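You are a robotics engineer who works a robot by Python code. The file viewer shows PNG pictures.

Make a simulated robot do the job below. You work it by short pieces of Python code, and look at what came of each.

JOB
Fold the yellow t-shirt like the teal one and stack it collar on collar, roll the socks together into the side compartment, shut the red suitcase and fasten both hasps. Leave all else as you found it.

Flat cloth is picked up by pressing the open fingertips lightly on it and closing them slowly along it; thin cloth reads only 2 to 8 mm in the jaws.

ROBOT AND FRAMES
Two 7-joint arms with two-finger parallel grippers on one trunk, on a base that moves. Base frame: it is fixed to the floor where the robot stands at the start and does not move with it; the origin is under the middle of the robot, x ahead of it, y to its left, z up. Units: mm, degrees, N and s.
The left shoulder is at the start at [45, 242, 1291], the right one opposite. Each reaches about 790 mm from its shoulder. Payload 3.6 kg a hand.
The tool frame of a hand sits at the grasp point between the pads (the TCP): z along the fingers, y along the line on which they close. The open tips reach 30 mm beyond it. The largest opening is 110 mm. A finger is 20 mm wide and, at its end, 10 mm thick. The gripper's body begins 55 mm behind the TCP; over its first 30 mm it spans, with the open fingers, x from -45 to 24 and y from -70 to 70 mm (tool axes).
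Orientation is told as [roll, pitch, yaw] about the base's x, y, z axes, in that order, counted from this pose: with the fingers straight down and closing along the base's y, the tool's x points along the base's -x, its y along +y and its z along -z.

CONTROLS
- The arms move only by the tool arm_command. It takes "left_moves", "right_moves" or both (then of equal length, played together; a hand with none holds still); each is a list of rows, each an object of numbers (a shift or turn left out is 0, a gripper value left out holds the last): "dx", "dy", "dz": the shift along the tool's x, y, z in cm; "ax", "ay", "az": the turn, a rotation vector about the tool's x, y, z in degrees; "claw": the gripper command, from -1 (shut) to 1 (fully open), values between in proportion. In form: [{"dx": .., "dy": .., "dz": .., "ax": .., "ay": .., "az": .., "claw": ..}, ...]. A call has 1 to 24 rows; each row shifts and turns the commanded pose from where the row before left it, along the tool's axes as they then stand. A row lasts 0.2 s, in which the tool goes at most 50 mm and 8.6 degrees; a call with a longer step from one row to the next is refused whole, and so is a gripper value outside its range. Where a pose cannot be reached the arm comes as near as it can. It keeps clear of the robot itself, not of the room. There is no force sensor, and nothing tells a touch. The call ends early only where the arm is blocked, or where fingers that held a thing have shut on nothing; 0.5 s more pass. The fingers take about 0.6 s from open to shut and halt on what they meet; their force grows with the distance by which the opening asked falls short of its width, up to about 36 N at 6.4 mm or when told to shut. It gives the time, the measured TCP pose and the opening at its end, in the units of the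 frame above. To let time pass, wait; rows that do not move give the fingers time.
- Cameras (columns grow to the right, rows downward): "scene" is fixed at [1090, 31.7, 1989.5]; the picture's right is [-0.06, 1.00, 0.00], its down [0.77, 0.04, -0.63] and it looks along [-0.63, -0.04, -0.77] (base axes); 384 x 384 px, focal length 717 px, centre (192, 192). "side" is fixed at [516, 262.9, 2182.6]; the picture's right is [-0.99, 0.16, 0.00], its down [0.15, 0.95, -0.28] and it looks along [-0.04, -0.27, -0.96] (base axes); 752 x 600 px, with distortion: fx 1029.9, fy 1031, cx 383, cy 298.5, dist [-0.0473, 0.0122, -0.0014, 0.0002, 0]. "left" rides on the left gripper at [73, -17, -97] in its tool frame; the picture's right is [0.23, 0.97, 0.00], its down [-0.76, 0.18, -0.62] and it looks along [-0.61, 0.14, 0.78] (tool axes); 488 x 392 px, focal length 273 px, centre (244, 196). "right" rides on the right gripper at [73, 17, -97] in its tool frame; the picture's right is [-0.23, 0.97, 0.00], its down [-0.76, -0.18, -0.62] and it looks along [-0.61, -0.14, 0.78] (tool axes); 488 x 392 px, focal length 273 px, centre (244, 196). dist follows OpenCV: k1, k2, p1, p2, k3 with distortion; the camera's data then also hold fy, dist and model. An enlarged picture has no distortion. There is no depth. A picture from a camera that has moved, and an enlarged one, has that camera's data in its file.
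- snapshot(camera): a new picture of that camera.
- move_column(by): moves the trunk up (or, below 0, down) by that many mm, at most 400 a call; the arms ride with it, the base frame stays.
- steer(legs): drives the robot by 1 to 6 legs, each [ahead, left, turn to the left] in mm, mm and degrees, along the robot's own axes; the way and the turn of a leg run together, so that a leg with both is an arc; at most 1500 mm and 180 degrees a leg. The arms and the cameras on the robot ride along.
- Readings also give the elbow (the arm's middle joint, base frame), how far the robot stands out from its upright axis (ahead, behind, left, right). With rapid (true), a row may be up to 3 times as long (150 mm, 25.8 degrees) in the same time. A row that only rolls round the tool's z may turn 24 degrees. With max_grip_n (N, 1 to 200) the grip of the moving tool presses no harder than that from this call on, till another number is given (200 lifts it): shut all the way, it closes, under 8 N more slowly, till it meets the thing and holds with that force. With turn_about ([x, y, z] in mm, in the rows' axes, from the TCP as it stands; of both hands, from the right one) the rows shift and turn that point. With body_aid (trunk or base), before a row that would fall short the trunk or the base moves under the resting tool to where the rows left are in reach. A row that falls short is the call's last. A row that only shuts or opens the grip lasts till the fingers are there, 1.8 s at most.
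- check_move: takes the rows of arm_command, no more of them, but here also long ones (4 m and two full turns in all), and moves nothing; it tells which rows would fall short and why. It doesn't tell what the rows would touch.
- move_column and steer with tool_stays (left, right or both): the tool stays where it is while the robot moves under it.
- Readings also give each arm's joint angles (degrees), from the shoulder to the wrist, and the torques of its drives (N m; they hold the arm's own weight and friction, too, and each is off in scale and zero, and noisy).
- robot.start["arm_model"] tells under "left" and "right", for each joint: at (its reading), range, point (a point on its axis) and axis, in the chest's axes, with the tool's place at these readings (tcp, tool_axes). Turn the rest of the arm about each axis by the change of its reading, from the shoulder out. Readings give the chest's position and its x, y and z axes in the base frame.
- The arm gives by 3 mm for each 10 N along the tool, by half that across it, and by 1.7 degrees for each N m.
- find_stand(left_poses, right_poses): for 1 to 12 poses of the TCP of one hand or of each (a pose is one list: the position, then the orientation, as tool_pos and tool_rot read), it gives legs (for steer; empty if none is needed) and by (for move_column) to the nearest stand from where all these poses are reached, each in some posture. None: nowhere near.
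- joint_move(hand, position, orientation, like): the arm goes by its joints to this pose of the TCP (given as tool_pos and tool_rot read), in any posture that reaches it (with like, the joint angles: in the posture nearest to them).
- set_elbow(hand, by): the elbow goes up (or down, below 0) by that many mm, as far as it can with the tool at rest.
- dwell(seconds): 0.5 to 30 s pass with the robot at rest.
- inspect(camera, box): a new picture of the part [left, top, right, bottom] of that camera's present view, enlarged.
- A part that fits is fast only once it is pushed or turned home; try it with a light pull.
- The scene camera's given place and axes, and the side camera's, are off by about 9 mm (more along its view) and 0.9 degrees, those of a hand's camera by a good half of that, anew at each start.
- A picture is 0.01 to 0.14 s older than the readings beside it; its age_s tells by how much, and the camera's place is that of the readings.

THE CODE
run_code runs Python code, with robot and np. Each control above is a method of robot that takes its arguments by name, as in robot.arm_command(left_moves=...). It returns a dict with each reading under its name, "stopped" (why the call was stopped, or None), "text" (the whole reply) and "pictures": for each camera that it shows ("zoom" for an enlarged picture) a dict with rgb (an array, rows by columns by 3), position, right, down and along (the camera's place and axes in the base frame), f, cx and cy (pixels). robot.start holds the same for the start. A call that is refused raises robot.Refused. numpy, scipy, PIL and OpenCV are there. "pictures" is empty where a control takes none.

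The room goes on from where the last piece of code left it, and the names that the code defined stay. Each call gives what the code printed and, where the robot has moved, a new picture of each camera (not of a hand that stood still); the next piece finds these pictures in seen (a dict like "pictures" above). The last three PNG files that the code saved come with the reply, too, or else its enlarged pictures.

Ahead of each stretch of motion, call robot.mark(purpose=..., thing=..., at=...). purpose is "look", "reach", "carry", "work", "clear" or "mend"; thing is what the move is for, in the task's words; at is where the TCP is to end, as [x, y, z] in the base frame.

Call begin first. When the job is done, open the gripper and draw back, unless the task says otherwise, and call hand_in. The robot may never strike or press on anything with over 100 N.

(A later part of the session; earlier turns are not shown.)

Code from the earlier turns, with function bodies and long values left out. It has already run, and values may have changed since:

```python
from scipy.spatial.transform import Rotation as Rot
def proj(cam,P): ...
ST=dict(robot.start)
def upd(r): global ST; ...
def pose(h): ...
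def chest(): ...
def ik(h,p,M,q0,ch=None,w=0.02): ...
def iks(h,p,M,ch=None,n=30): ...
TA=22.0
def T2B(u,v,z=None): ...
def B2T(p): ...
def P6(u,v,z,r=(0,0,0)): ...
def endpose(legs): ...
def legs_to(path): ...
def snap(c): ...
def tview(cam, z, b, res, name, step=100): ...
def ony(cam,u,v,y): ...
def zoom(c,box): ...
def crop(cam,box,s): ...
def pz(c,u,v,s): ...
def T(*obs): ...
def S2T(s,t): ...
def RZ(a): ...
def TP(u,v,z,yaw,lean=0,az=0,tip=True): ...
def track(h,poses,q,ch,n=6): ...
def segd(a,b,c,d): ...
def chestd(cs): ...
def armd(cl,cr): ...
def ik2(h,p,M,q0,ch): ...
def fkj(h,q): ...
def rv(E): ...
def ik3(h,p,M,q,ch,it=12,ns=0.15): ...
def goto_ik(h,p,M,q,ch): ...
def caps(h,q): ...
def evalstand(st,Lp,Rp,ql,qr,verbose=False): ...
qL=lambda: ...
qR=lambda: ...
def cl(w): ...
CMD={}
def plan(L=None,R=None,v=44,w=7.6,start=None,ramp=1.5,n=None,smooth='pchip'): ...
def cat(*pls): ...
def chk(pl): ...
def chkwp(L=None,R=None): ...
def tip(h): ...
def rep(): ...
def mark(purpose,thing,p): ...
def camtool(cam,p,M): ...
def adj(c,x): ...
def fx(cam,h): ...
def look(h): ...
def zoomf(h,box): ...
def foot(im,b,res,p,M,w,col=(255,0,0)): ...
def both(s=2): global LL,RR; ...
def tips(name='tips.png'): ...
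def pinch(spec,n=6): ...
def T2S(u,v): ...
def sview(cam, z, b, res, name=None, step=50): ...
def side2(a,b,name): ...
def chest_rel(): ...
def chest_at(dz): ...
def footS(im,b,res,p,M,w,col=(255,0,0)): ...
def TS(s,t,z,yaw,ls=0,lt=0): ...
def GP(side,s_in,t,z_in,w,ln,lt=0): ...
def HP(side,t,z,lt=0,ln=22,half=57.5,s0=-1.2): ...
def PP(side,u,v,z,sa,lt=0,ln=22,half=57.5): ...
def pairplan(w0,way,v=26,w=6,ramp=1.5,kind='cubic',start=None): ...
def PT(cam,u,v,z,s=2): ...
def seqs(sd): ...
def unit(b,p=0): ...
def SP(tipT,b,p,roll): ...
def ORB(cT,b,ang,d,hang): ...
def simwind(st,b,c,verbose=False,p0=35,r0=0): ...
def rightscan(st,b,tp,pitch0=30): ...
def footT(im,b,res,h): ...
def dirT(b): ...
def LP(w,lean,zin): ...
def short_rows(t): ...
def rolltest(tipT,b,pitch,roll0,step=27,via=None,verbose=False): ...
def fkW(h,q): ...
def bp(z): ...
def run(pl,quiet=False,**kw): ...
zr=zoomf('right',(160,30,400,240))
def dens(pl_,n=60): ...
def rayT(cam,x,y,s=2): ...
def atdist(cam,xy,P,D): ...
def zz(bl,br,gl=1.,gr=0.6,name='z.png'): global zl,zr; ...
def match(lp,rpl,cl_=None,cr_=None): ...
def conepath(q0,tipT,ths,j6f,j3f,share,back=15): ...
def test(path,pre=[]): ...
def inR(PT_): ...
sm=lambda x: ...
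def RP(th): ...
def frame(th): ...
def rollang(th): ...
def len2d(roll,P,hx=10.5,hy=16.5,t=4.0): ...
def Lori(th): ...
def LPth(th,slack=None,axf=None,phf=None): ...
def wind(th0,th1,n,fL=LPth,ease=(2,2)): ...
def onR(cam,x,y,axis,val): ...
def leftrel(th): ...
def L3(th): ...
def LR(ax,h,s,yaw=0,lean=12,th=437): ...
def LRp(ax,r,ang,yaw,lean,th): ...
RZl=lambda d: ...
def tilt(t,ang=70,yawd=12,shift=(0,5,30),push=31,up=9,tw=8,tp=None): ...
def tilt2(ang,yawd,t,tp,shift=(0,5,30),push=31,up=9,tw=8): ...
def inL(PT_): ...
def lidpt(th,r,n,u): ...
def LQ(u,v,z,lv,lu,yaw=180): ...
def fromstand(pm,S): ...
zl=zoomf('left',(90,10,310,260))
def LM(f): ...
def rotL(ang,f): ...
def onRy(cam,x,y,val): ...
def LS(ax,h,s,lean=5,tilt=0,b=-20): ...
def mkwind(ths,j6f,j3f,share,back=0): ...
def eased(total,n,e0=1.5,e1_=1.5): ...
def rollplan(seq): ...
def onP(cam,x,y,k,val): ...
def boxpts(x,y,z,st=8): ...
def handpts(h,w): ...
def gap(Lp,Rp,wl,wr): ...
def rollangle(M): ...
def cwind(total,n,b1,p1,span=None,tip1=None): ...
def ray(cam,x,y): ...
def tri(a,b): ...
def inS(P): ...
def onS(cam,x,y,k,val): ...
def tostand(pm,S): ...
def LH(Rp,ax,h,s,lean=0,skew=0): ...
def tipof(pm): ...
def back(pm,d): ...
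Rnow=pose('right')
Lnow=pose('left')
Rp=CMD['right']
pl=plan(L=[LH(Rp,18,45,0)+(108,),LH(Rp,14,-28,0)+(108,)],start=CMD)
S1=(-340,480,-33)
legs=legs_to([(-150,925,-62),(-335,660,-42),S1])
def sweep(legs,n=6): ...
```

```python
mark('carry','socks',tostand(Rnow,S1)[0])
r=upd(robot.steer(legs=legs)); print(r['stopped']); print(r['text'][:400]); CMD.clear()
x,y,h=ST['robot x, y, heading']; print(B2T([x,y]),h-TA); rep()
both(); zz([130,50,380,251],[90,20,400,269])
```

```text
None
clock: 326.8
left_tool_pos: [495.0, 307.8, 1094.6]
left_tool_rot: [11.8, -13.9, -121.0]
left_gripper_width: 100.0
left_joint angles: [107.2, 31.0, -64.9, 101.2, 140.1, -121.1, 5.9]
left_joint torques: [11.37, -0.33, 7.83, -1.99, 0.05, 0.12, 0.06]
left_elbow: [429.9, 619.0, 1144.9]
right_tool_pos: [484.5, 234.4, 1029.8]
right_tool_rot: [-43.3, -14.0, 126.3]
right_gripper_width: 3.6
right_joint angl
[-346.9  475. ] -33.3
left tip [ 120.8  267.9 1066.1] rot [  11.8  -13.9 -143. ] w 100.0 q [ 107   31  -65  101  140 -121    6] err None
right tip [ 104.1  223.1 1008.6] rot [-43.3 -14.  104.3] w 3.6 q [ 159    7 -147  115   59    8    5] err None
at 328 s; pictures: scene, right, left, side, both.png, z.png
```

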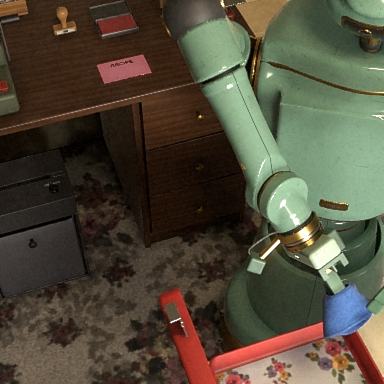

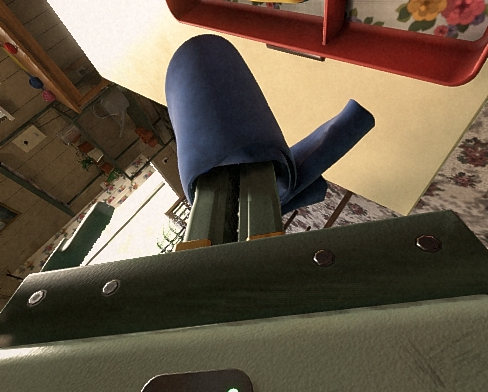

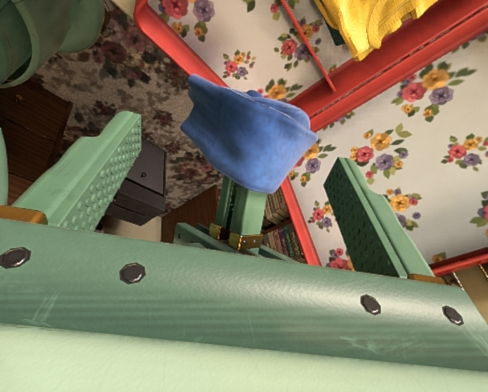

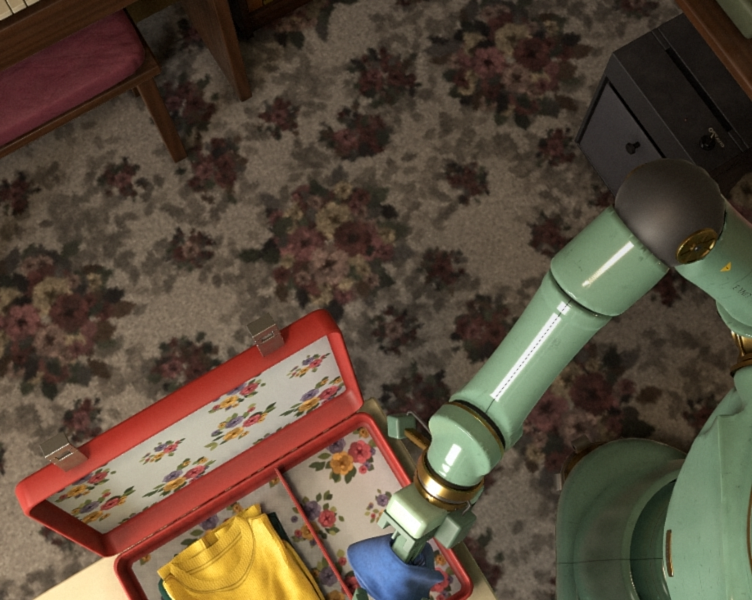

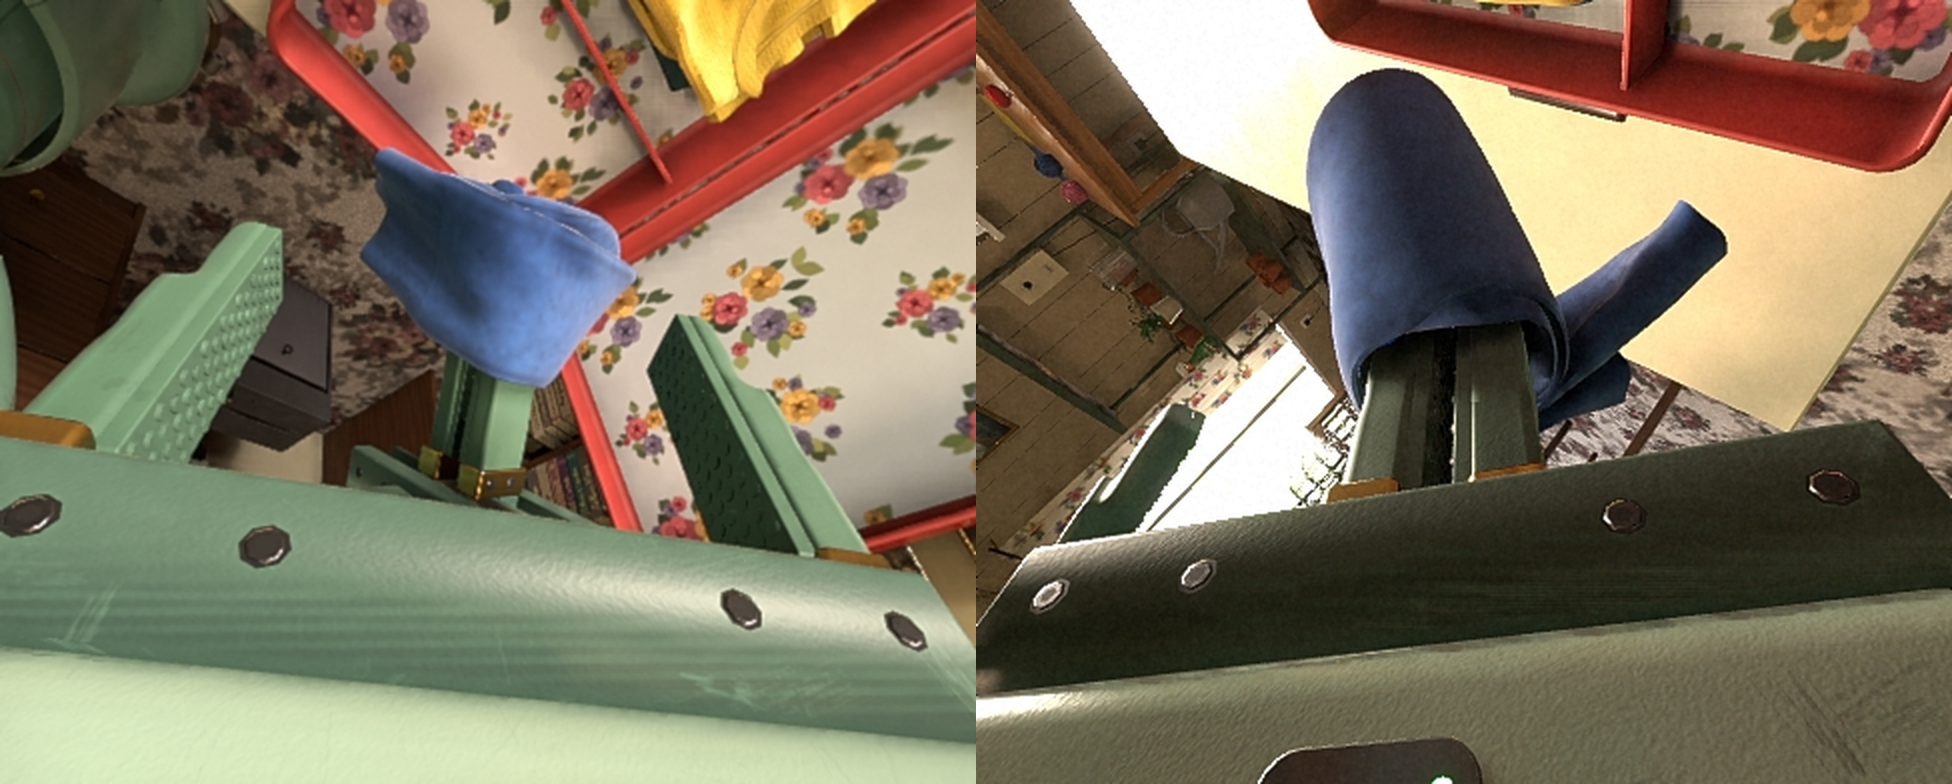

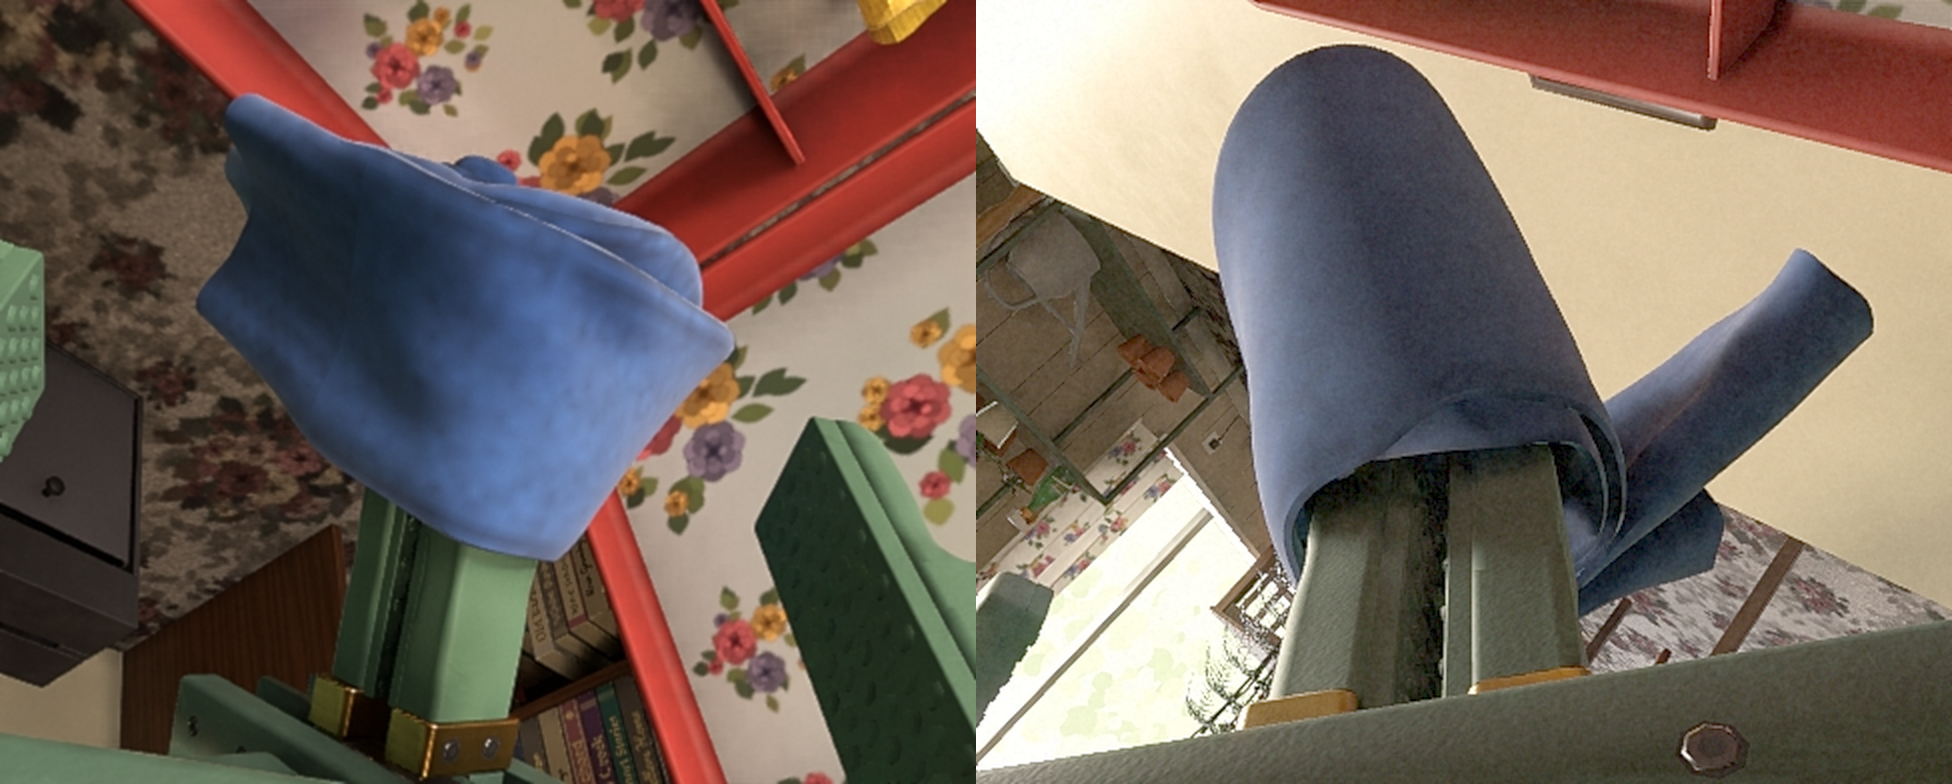

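```python
CMD['left']=pose('left'); CMD['right']=pose('right'); Rp=CMD['right']
tgt=LH(Rp,16,36,0)
pl=plan(L=[tgt+(110,)],start=CMD); t=chk(pl)
if 'every row' in t:
    mark('reach','socks',LH(Rp,14,-28,0)[0]); run(pl)
    both(); zz([100,20,400,261],[90,20,400,269])
```

```text
7 rows: every row is in reach
left tip [ 136.1  240.9 1022.6] rot [   0.2  -45.  -151.5] w 109.0 q [  91   26  -56   75  157 -122  -22] err [-0.4  0.1 -0.2]
right tip [ 104.   223.2 1008.8] rot [-43.3 -13.9 104.3] w 3.6 q [ 159    7 -147  115   59    8    5] err [-0.2  0.1  0.2]
at 330 s; pictures: scene, left, side, both.png, z.png
```

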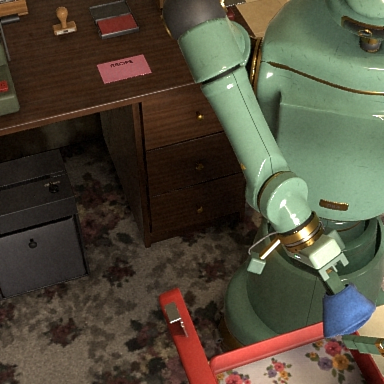

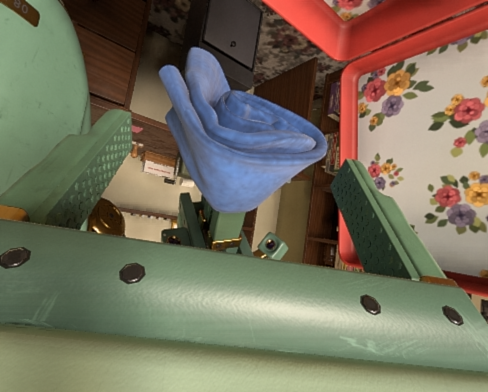

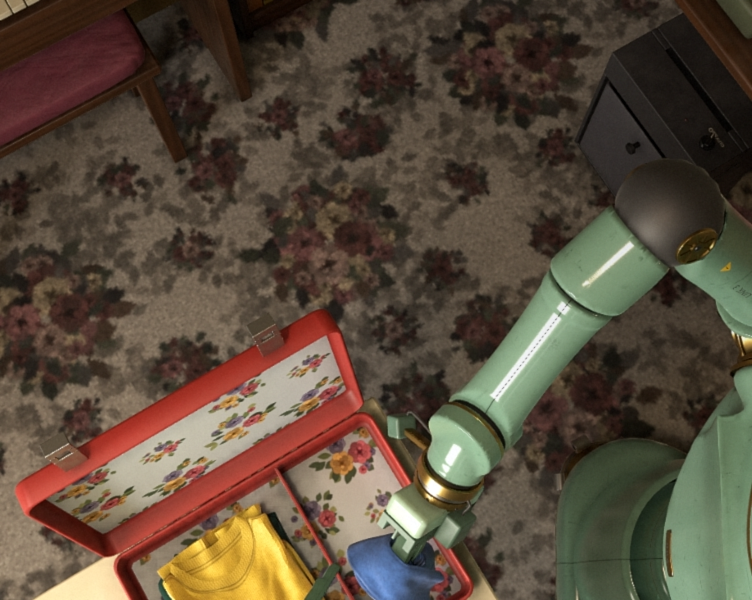

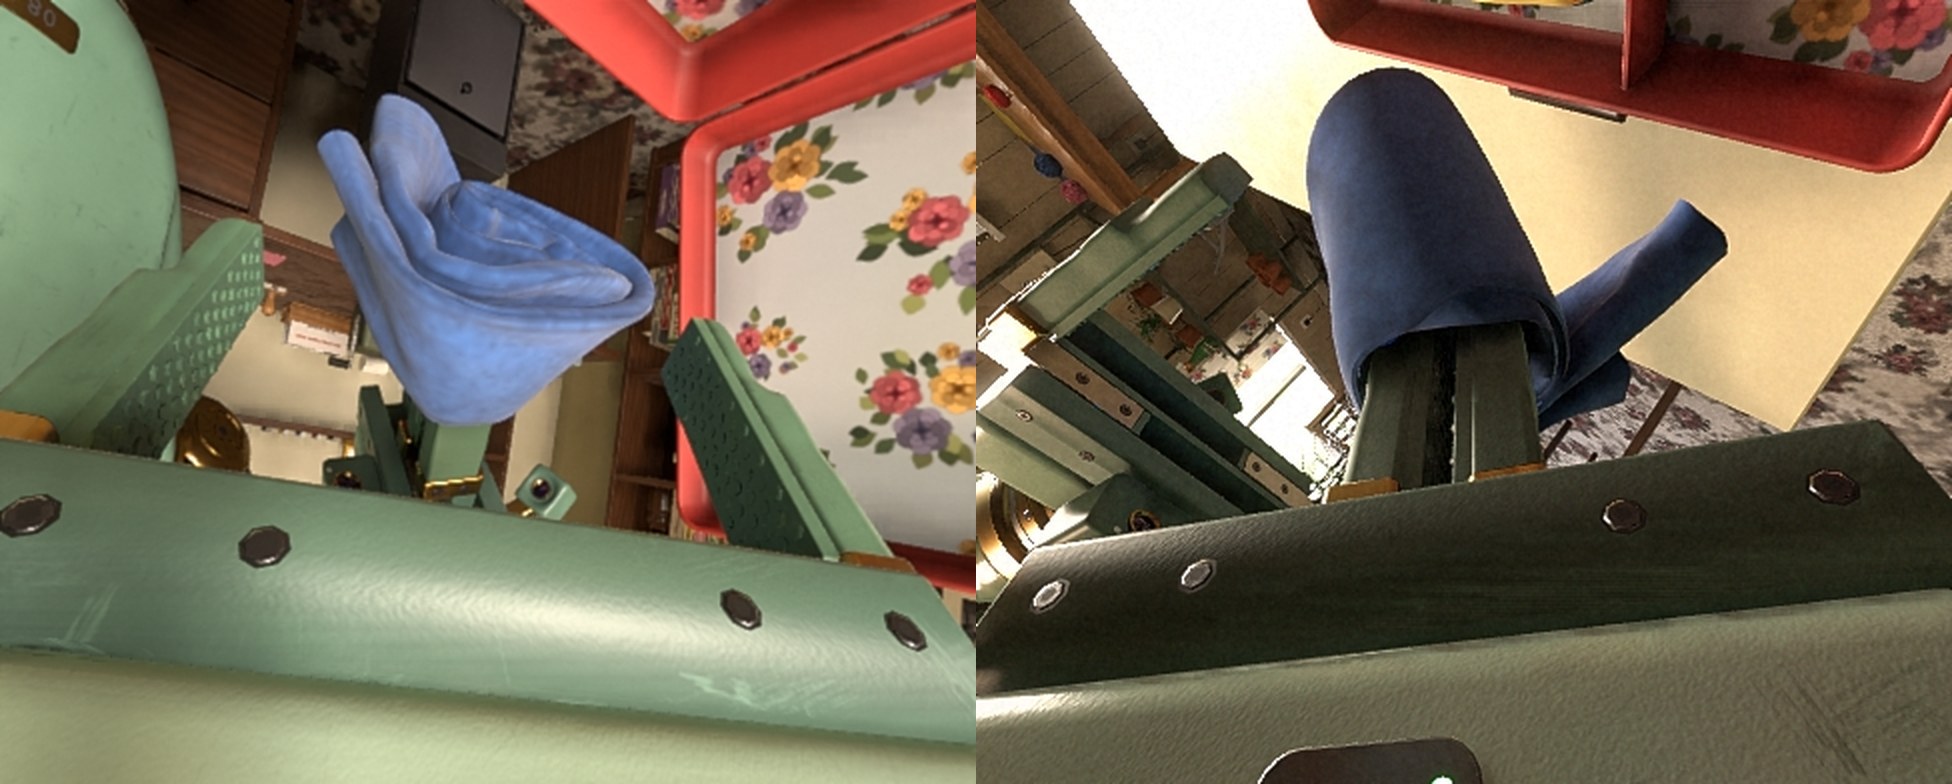

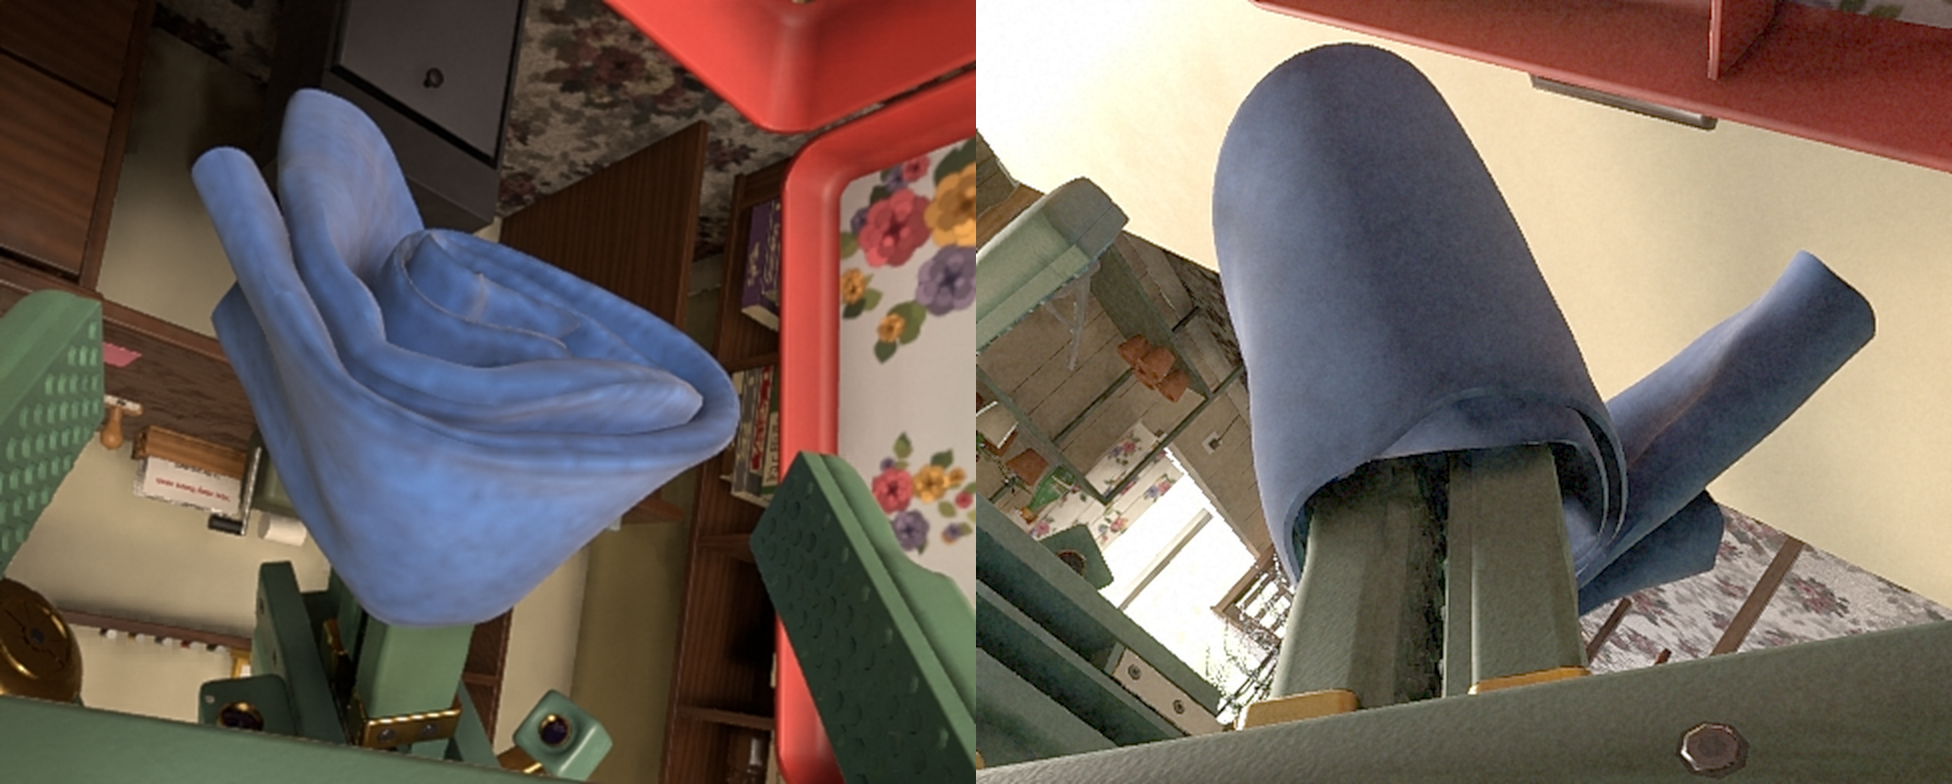

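```python
for nm,l in [('outer cuff corner',(215,152)),('inner cuff corner',(310,92)),('outer bend',(345,385)),('outer top',(520,445)),('far rim',(738,410)),('inner far',(700,400)),('bottom',(600,290)),('hairpin',(425,232)),('hairpin near',(380,300)),('toe',(570,340)),('cuff root corner',(215,310))]:
    print(nm,[onS(zl,*l,0,a_).tolist() for a_ in (0,15,25,35)])
P,e=tri(ray(zl,310,92),ray(zr,1800-976,252)); print(inS(P),e)
P,e=tri(ray(zl,738,410),ray(zr,1215-976,170)); print(inS(P),e)
P,e=tri(ray(zl,215,310),ray(zr,1718-976,565)); print(inS(P),e)
# far fingertip of the left as the right camera sees it
pl_,Ml_=pose('left')
for dx in (-10,10):
  for dy in (54.5,64.5):
    Q=pl_+Ml_@np.array([dx,dy,30]); print(dx,dy,inS(Q),np.round(np.array(proj(zr,Q))*976/zr['rgb'].shape[1]+[976,0]))
```

```text
outer cuff corner [[0.0, 75.0, -140.0], [15.0, 65.0, -88.0], [25.0, 58.0, -53.0], [35.0, 51.0, -18.0]]
inner cuff corner [[0.0, 60.0, -251.0], [15.0, 52.0, -180.0], [25.0, 47.0, -132.0], [35.0, 42.0, -84.0]]
outer bend [[0.0, 20.0, -5.0], [15.0, 19.0, 24.0], [25.0, 19.0, 43.0], [35.0, 18.0, 62.0]]
outer top [[0.0, -16.0, 5.0], [15.0, -10.0, 32.0], [25.0, -7.0, 50.0], [35.0, -3.0, 68.0]]
far rim [[0.0, -73.0, -32.0], [15.0, -57.0, 1.0], [25.0, -47.0, 24.0], [35.0, -37.0, 46.0]]
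inner far [[-0.0, -63.0, -33.0], [15.0, -49.0, 0.0], [25.0, -40.0, 23.0], [35.0, -31.0, 45.0]]
bottom [[0.0, -45.0, -94.0], [15.0, -35.0, -50.0], [25.0, -28.0, -20.0], [35.0, -21.0, 9.0]]
hairpin [[0.0, 7.0, -110.0], [15.0, 9.0, -63.0], [25.0, 10.0, -31.0], [35.0, 10.0, -0.0]]
hairpin near [[0.0, 17.0, -52.0], [15.0, 16.0, -15.0], [25.0, 16.0, 10.0], [35.0, 16.0, 34.0]]
toe [[0.0, -32.0, -53.0], [15.0, -24.0, -16.0], [25.0, -18.0, 9.0], [35.0, -13.0, 34.0]]
cuff root corner [[0.0, 51.0, -27.0], [15.0, 45.0, 5.0], [25.0, 41.0, 27.0], [35.0, 37.0, 49.0]]
[ 43.  33. -64.] 15.501232537068294
[ 21. -52.  14.] 0.6890911836737689
[ -0.  51. -26.] 1.9419260447141038
-10 54.5 [  6. -54.  36.] [1083.  258.]
-10 64.5 [  6. -64.  36.] [1032.  203.]
10 54.5 [ 26. -54.  36.] [1123.  218.]
10 64.5 [ 26. -64.  36.] [1079.  167.]
at 330 s; pictures: none, as the robot has not moved
```

```python
Rp=CMD['right']; R2=(Rp[0],Rp[1]@Rot.from_euler('z',-30,degrees=True).as_matrix())
tgt=LH(Rp,14,-26,0)
pl=plan(L=[tgt],R=[R2],start=CMD,v=14,w=6); t=chk(pl); print(gap(tgt,R2,10,4),gap(tgt,R2,110,4))
if 'every row' in t:
    mark('reach','socks',tgt[0]); run(pl)
    both(); zz([60,40,440,345],[40,20,400,309])
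```

```text
7 rows: every row is in reach
4.0 40.6
left tip [ 96.7 219.5 980.2] rot [   0.2  -44.9 -151.4] w 109.0 q [  84   24  -55   82  147 -114  -23] err [-0.2  0.5 -0.1]
right tip [ 103.7  223.2 1008.7] rot [-44.7   6.9 125.5] w 3.6 q [ 157    9 -145  115   44    6  -10] err [-0.5  0.   0.1]
at 332 s; pictures: scene, right, left, side, both.png, z.png
```

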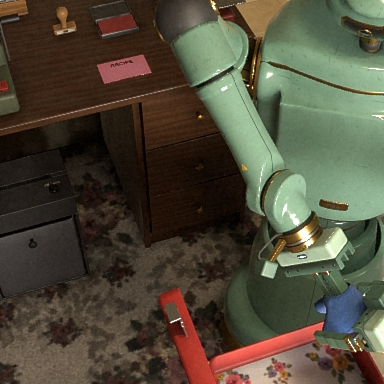

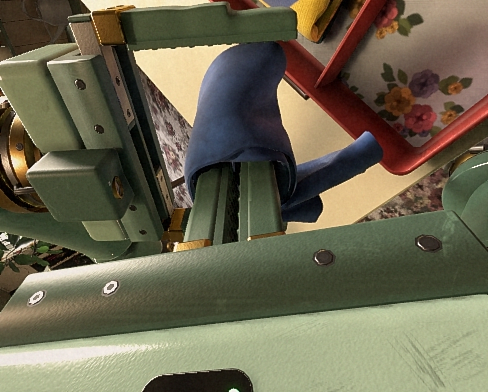

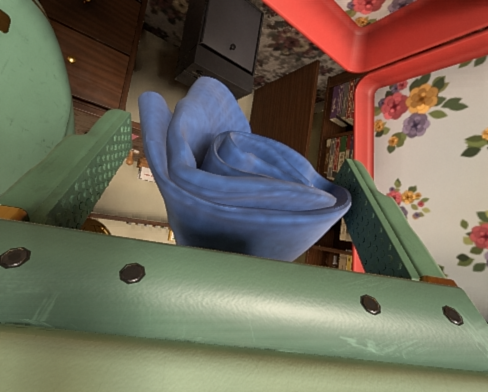

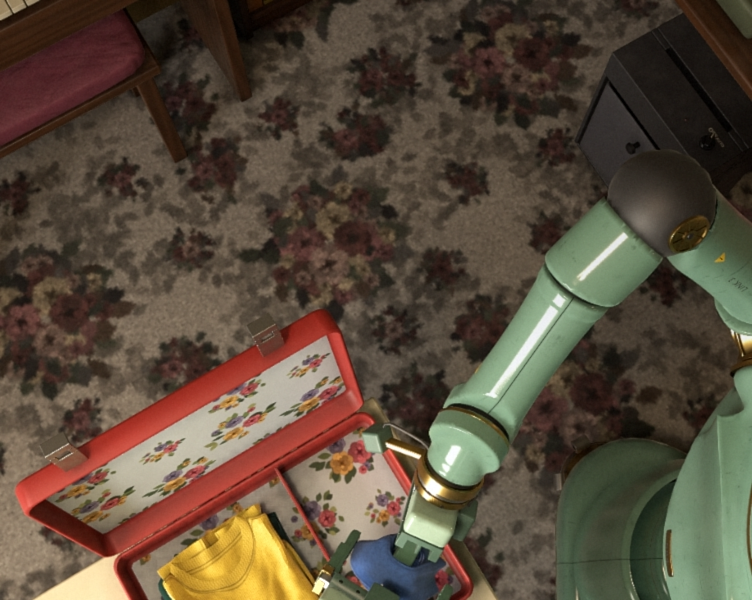

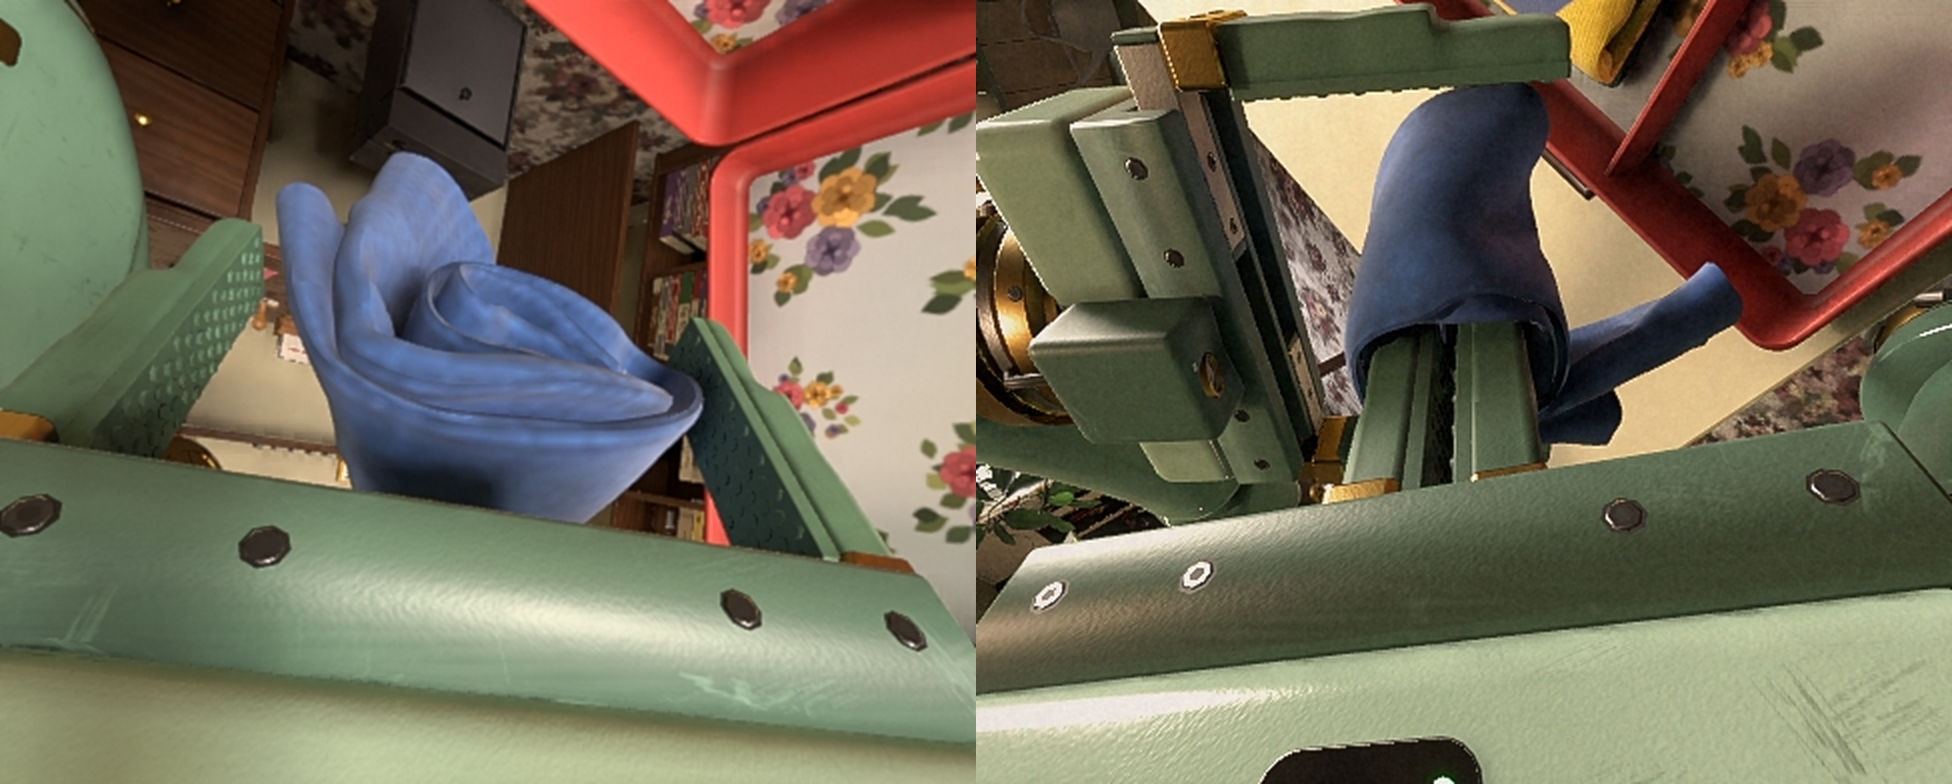

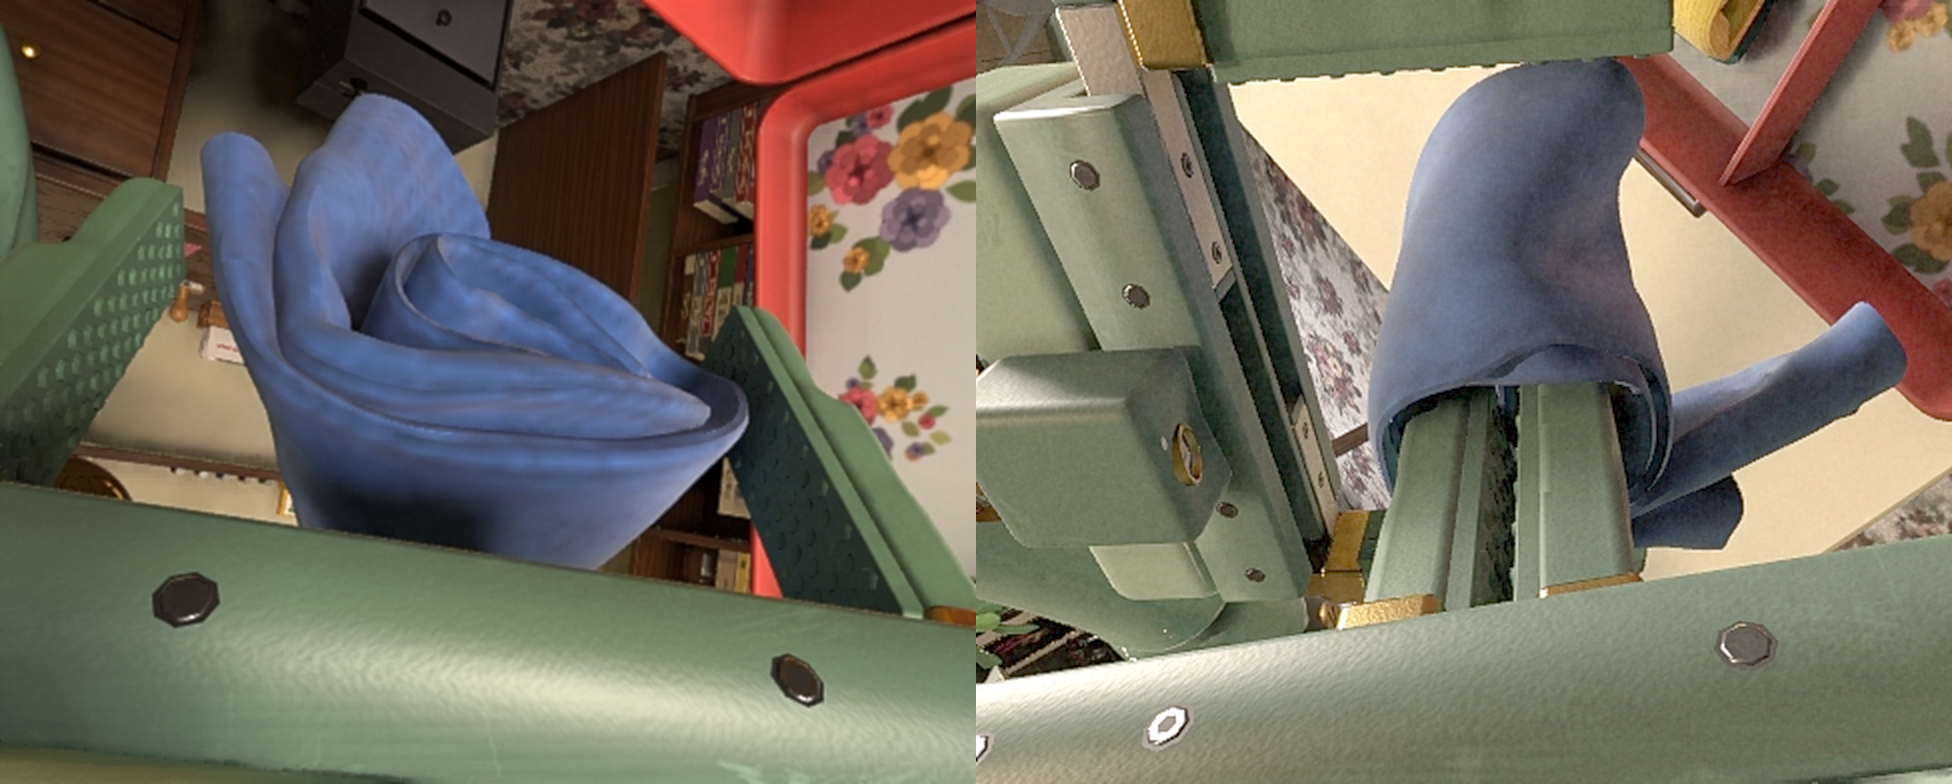

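```python
Rp=CMD['right']
tgt=LH(Rp,14,-29,-9)
pl=plan(L=[tgt],start=CMD,v=10,ramp=0.5)
mark('reach','socks',tgt[0]); run(pl)
both(); zz([60,40,440,345],[40,20,400,309])
```

```text
left tip [ 99.3 210.8 978.2] rot [   0.2  -44.9 -151.5] w 109.0 q [  85   22  -56   79  146 -114  -24] err [-0.1  0.7  0.1]
right tip [ 103.8  223.  1008.7] rot [-44.7   6.9 125.5] w 3.6 q [ 157    9 -145  115   44    6  -10] err [-0.3 -0.2  0.1]
at 333 s; pictures: scene, left, side, both.png, z.png
```

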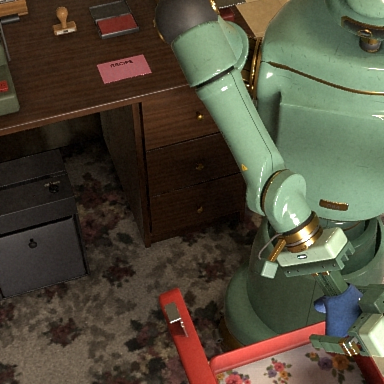

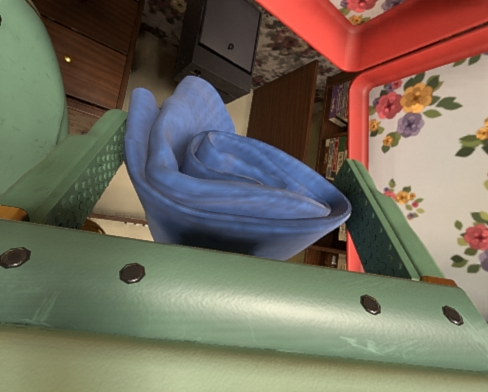

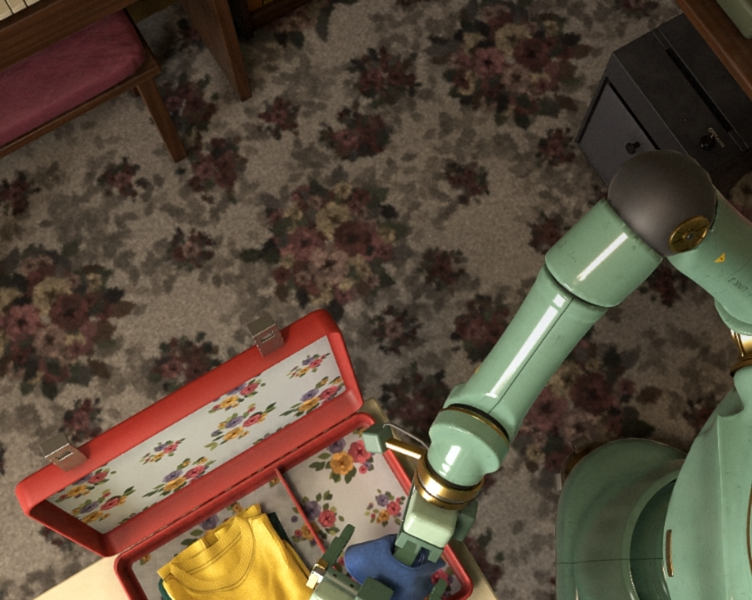

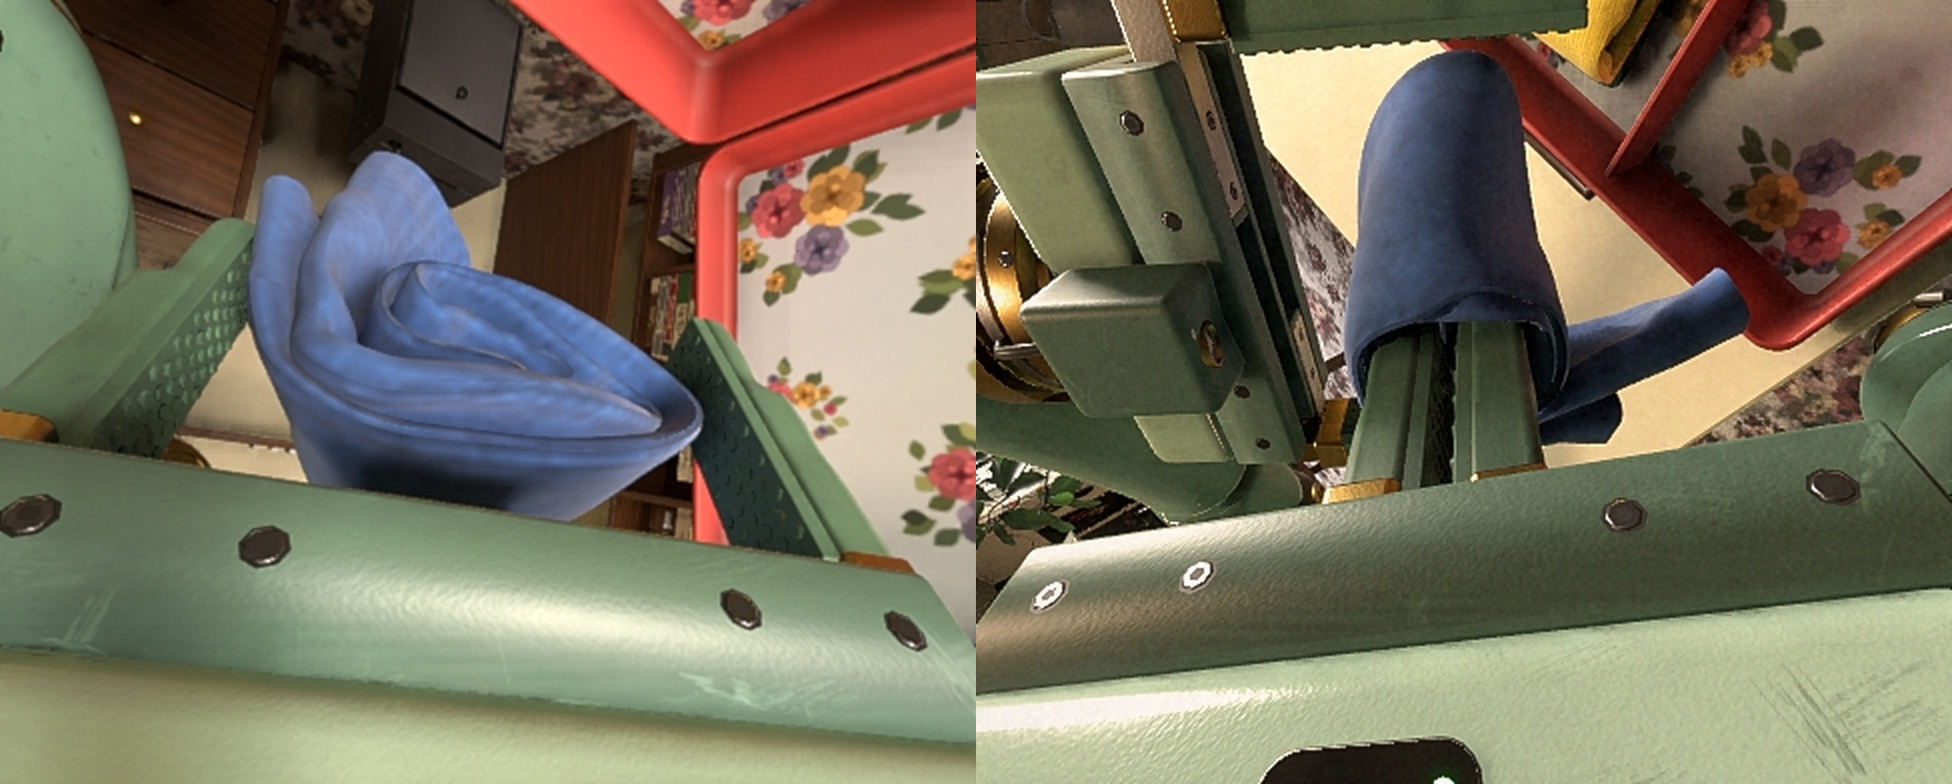

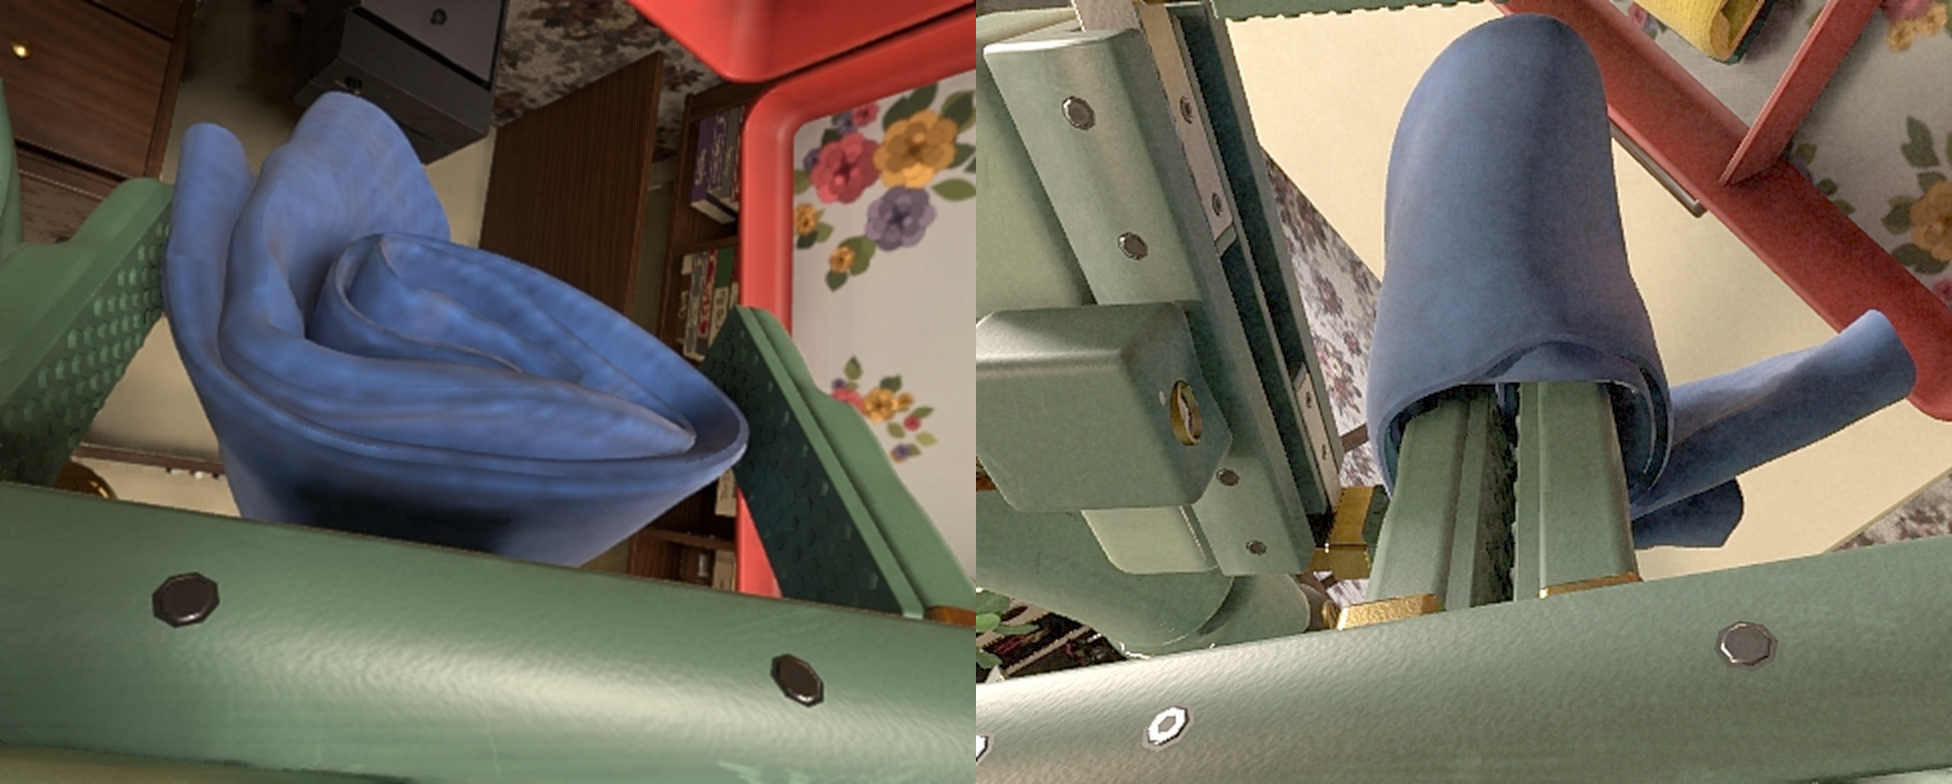

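```python
tgt=LH(Rp,14,-27,0)
pl=plan(L=[tgt+(0,)],start=CMD,n=7,ramp=0.5)
pl['rows']['left'].append(dict(dx=0.,claw=-1.)); pl['n']+=1
mark('reach','socks',tgt[0]); run(pl)
both(); zz([100,40,400,281],[90,40,400,289])
```

```text
left tip [ 97.6 220.3 977.6] rot [  -0.4  -44.9 -150.7] w 13.4 q [  84   24  -56   82  147 -114  -22] err [ 0.8  2.1 -2.1]
right tip [ 102.5  221.5 1011. ] rot [-44.5   7.4 125.6] w 3.6 q [ 158    9 -145  115   44    6  -10] err [-1.  -1.9  2.4]
at 336 s; pictures: scene, left, side, both.png, z.png
```

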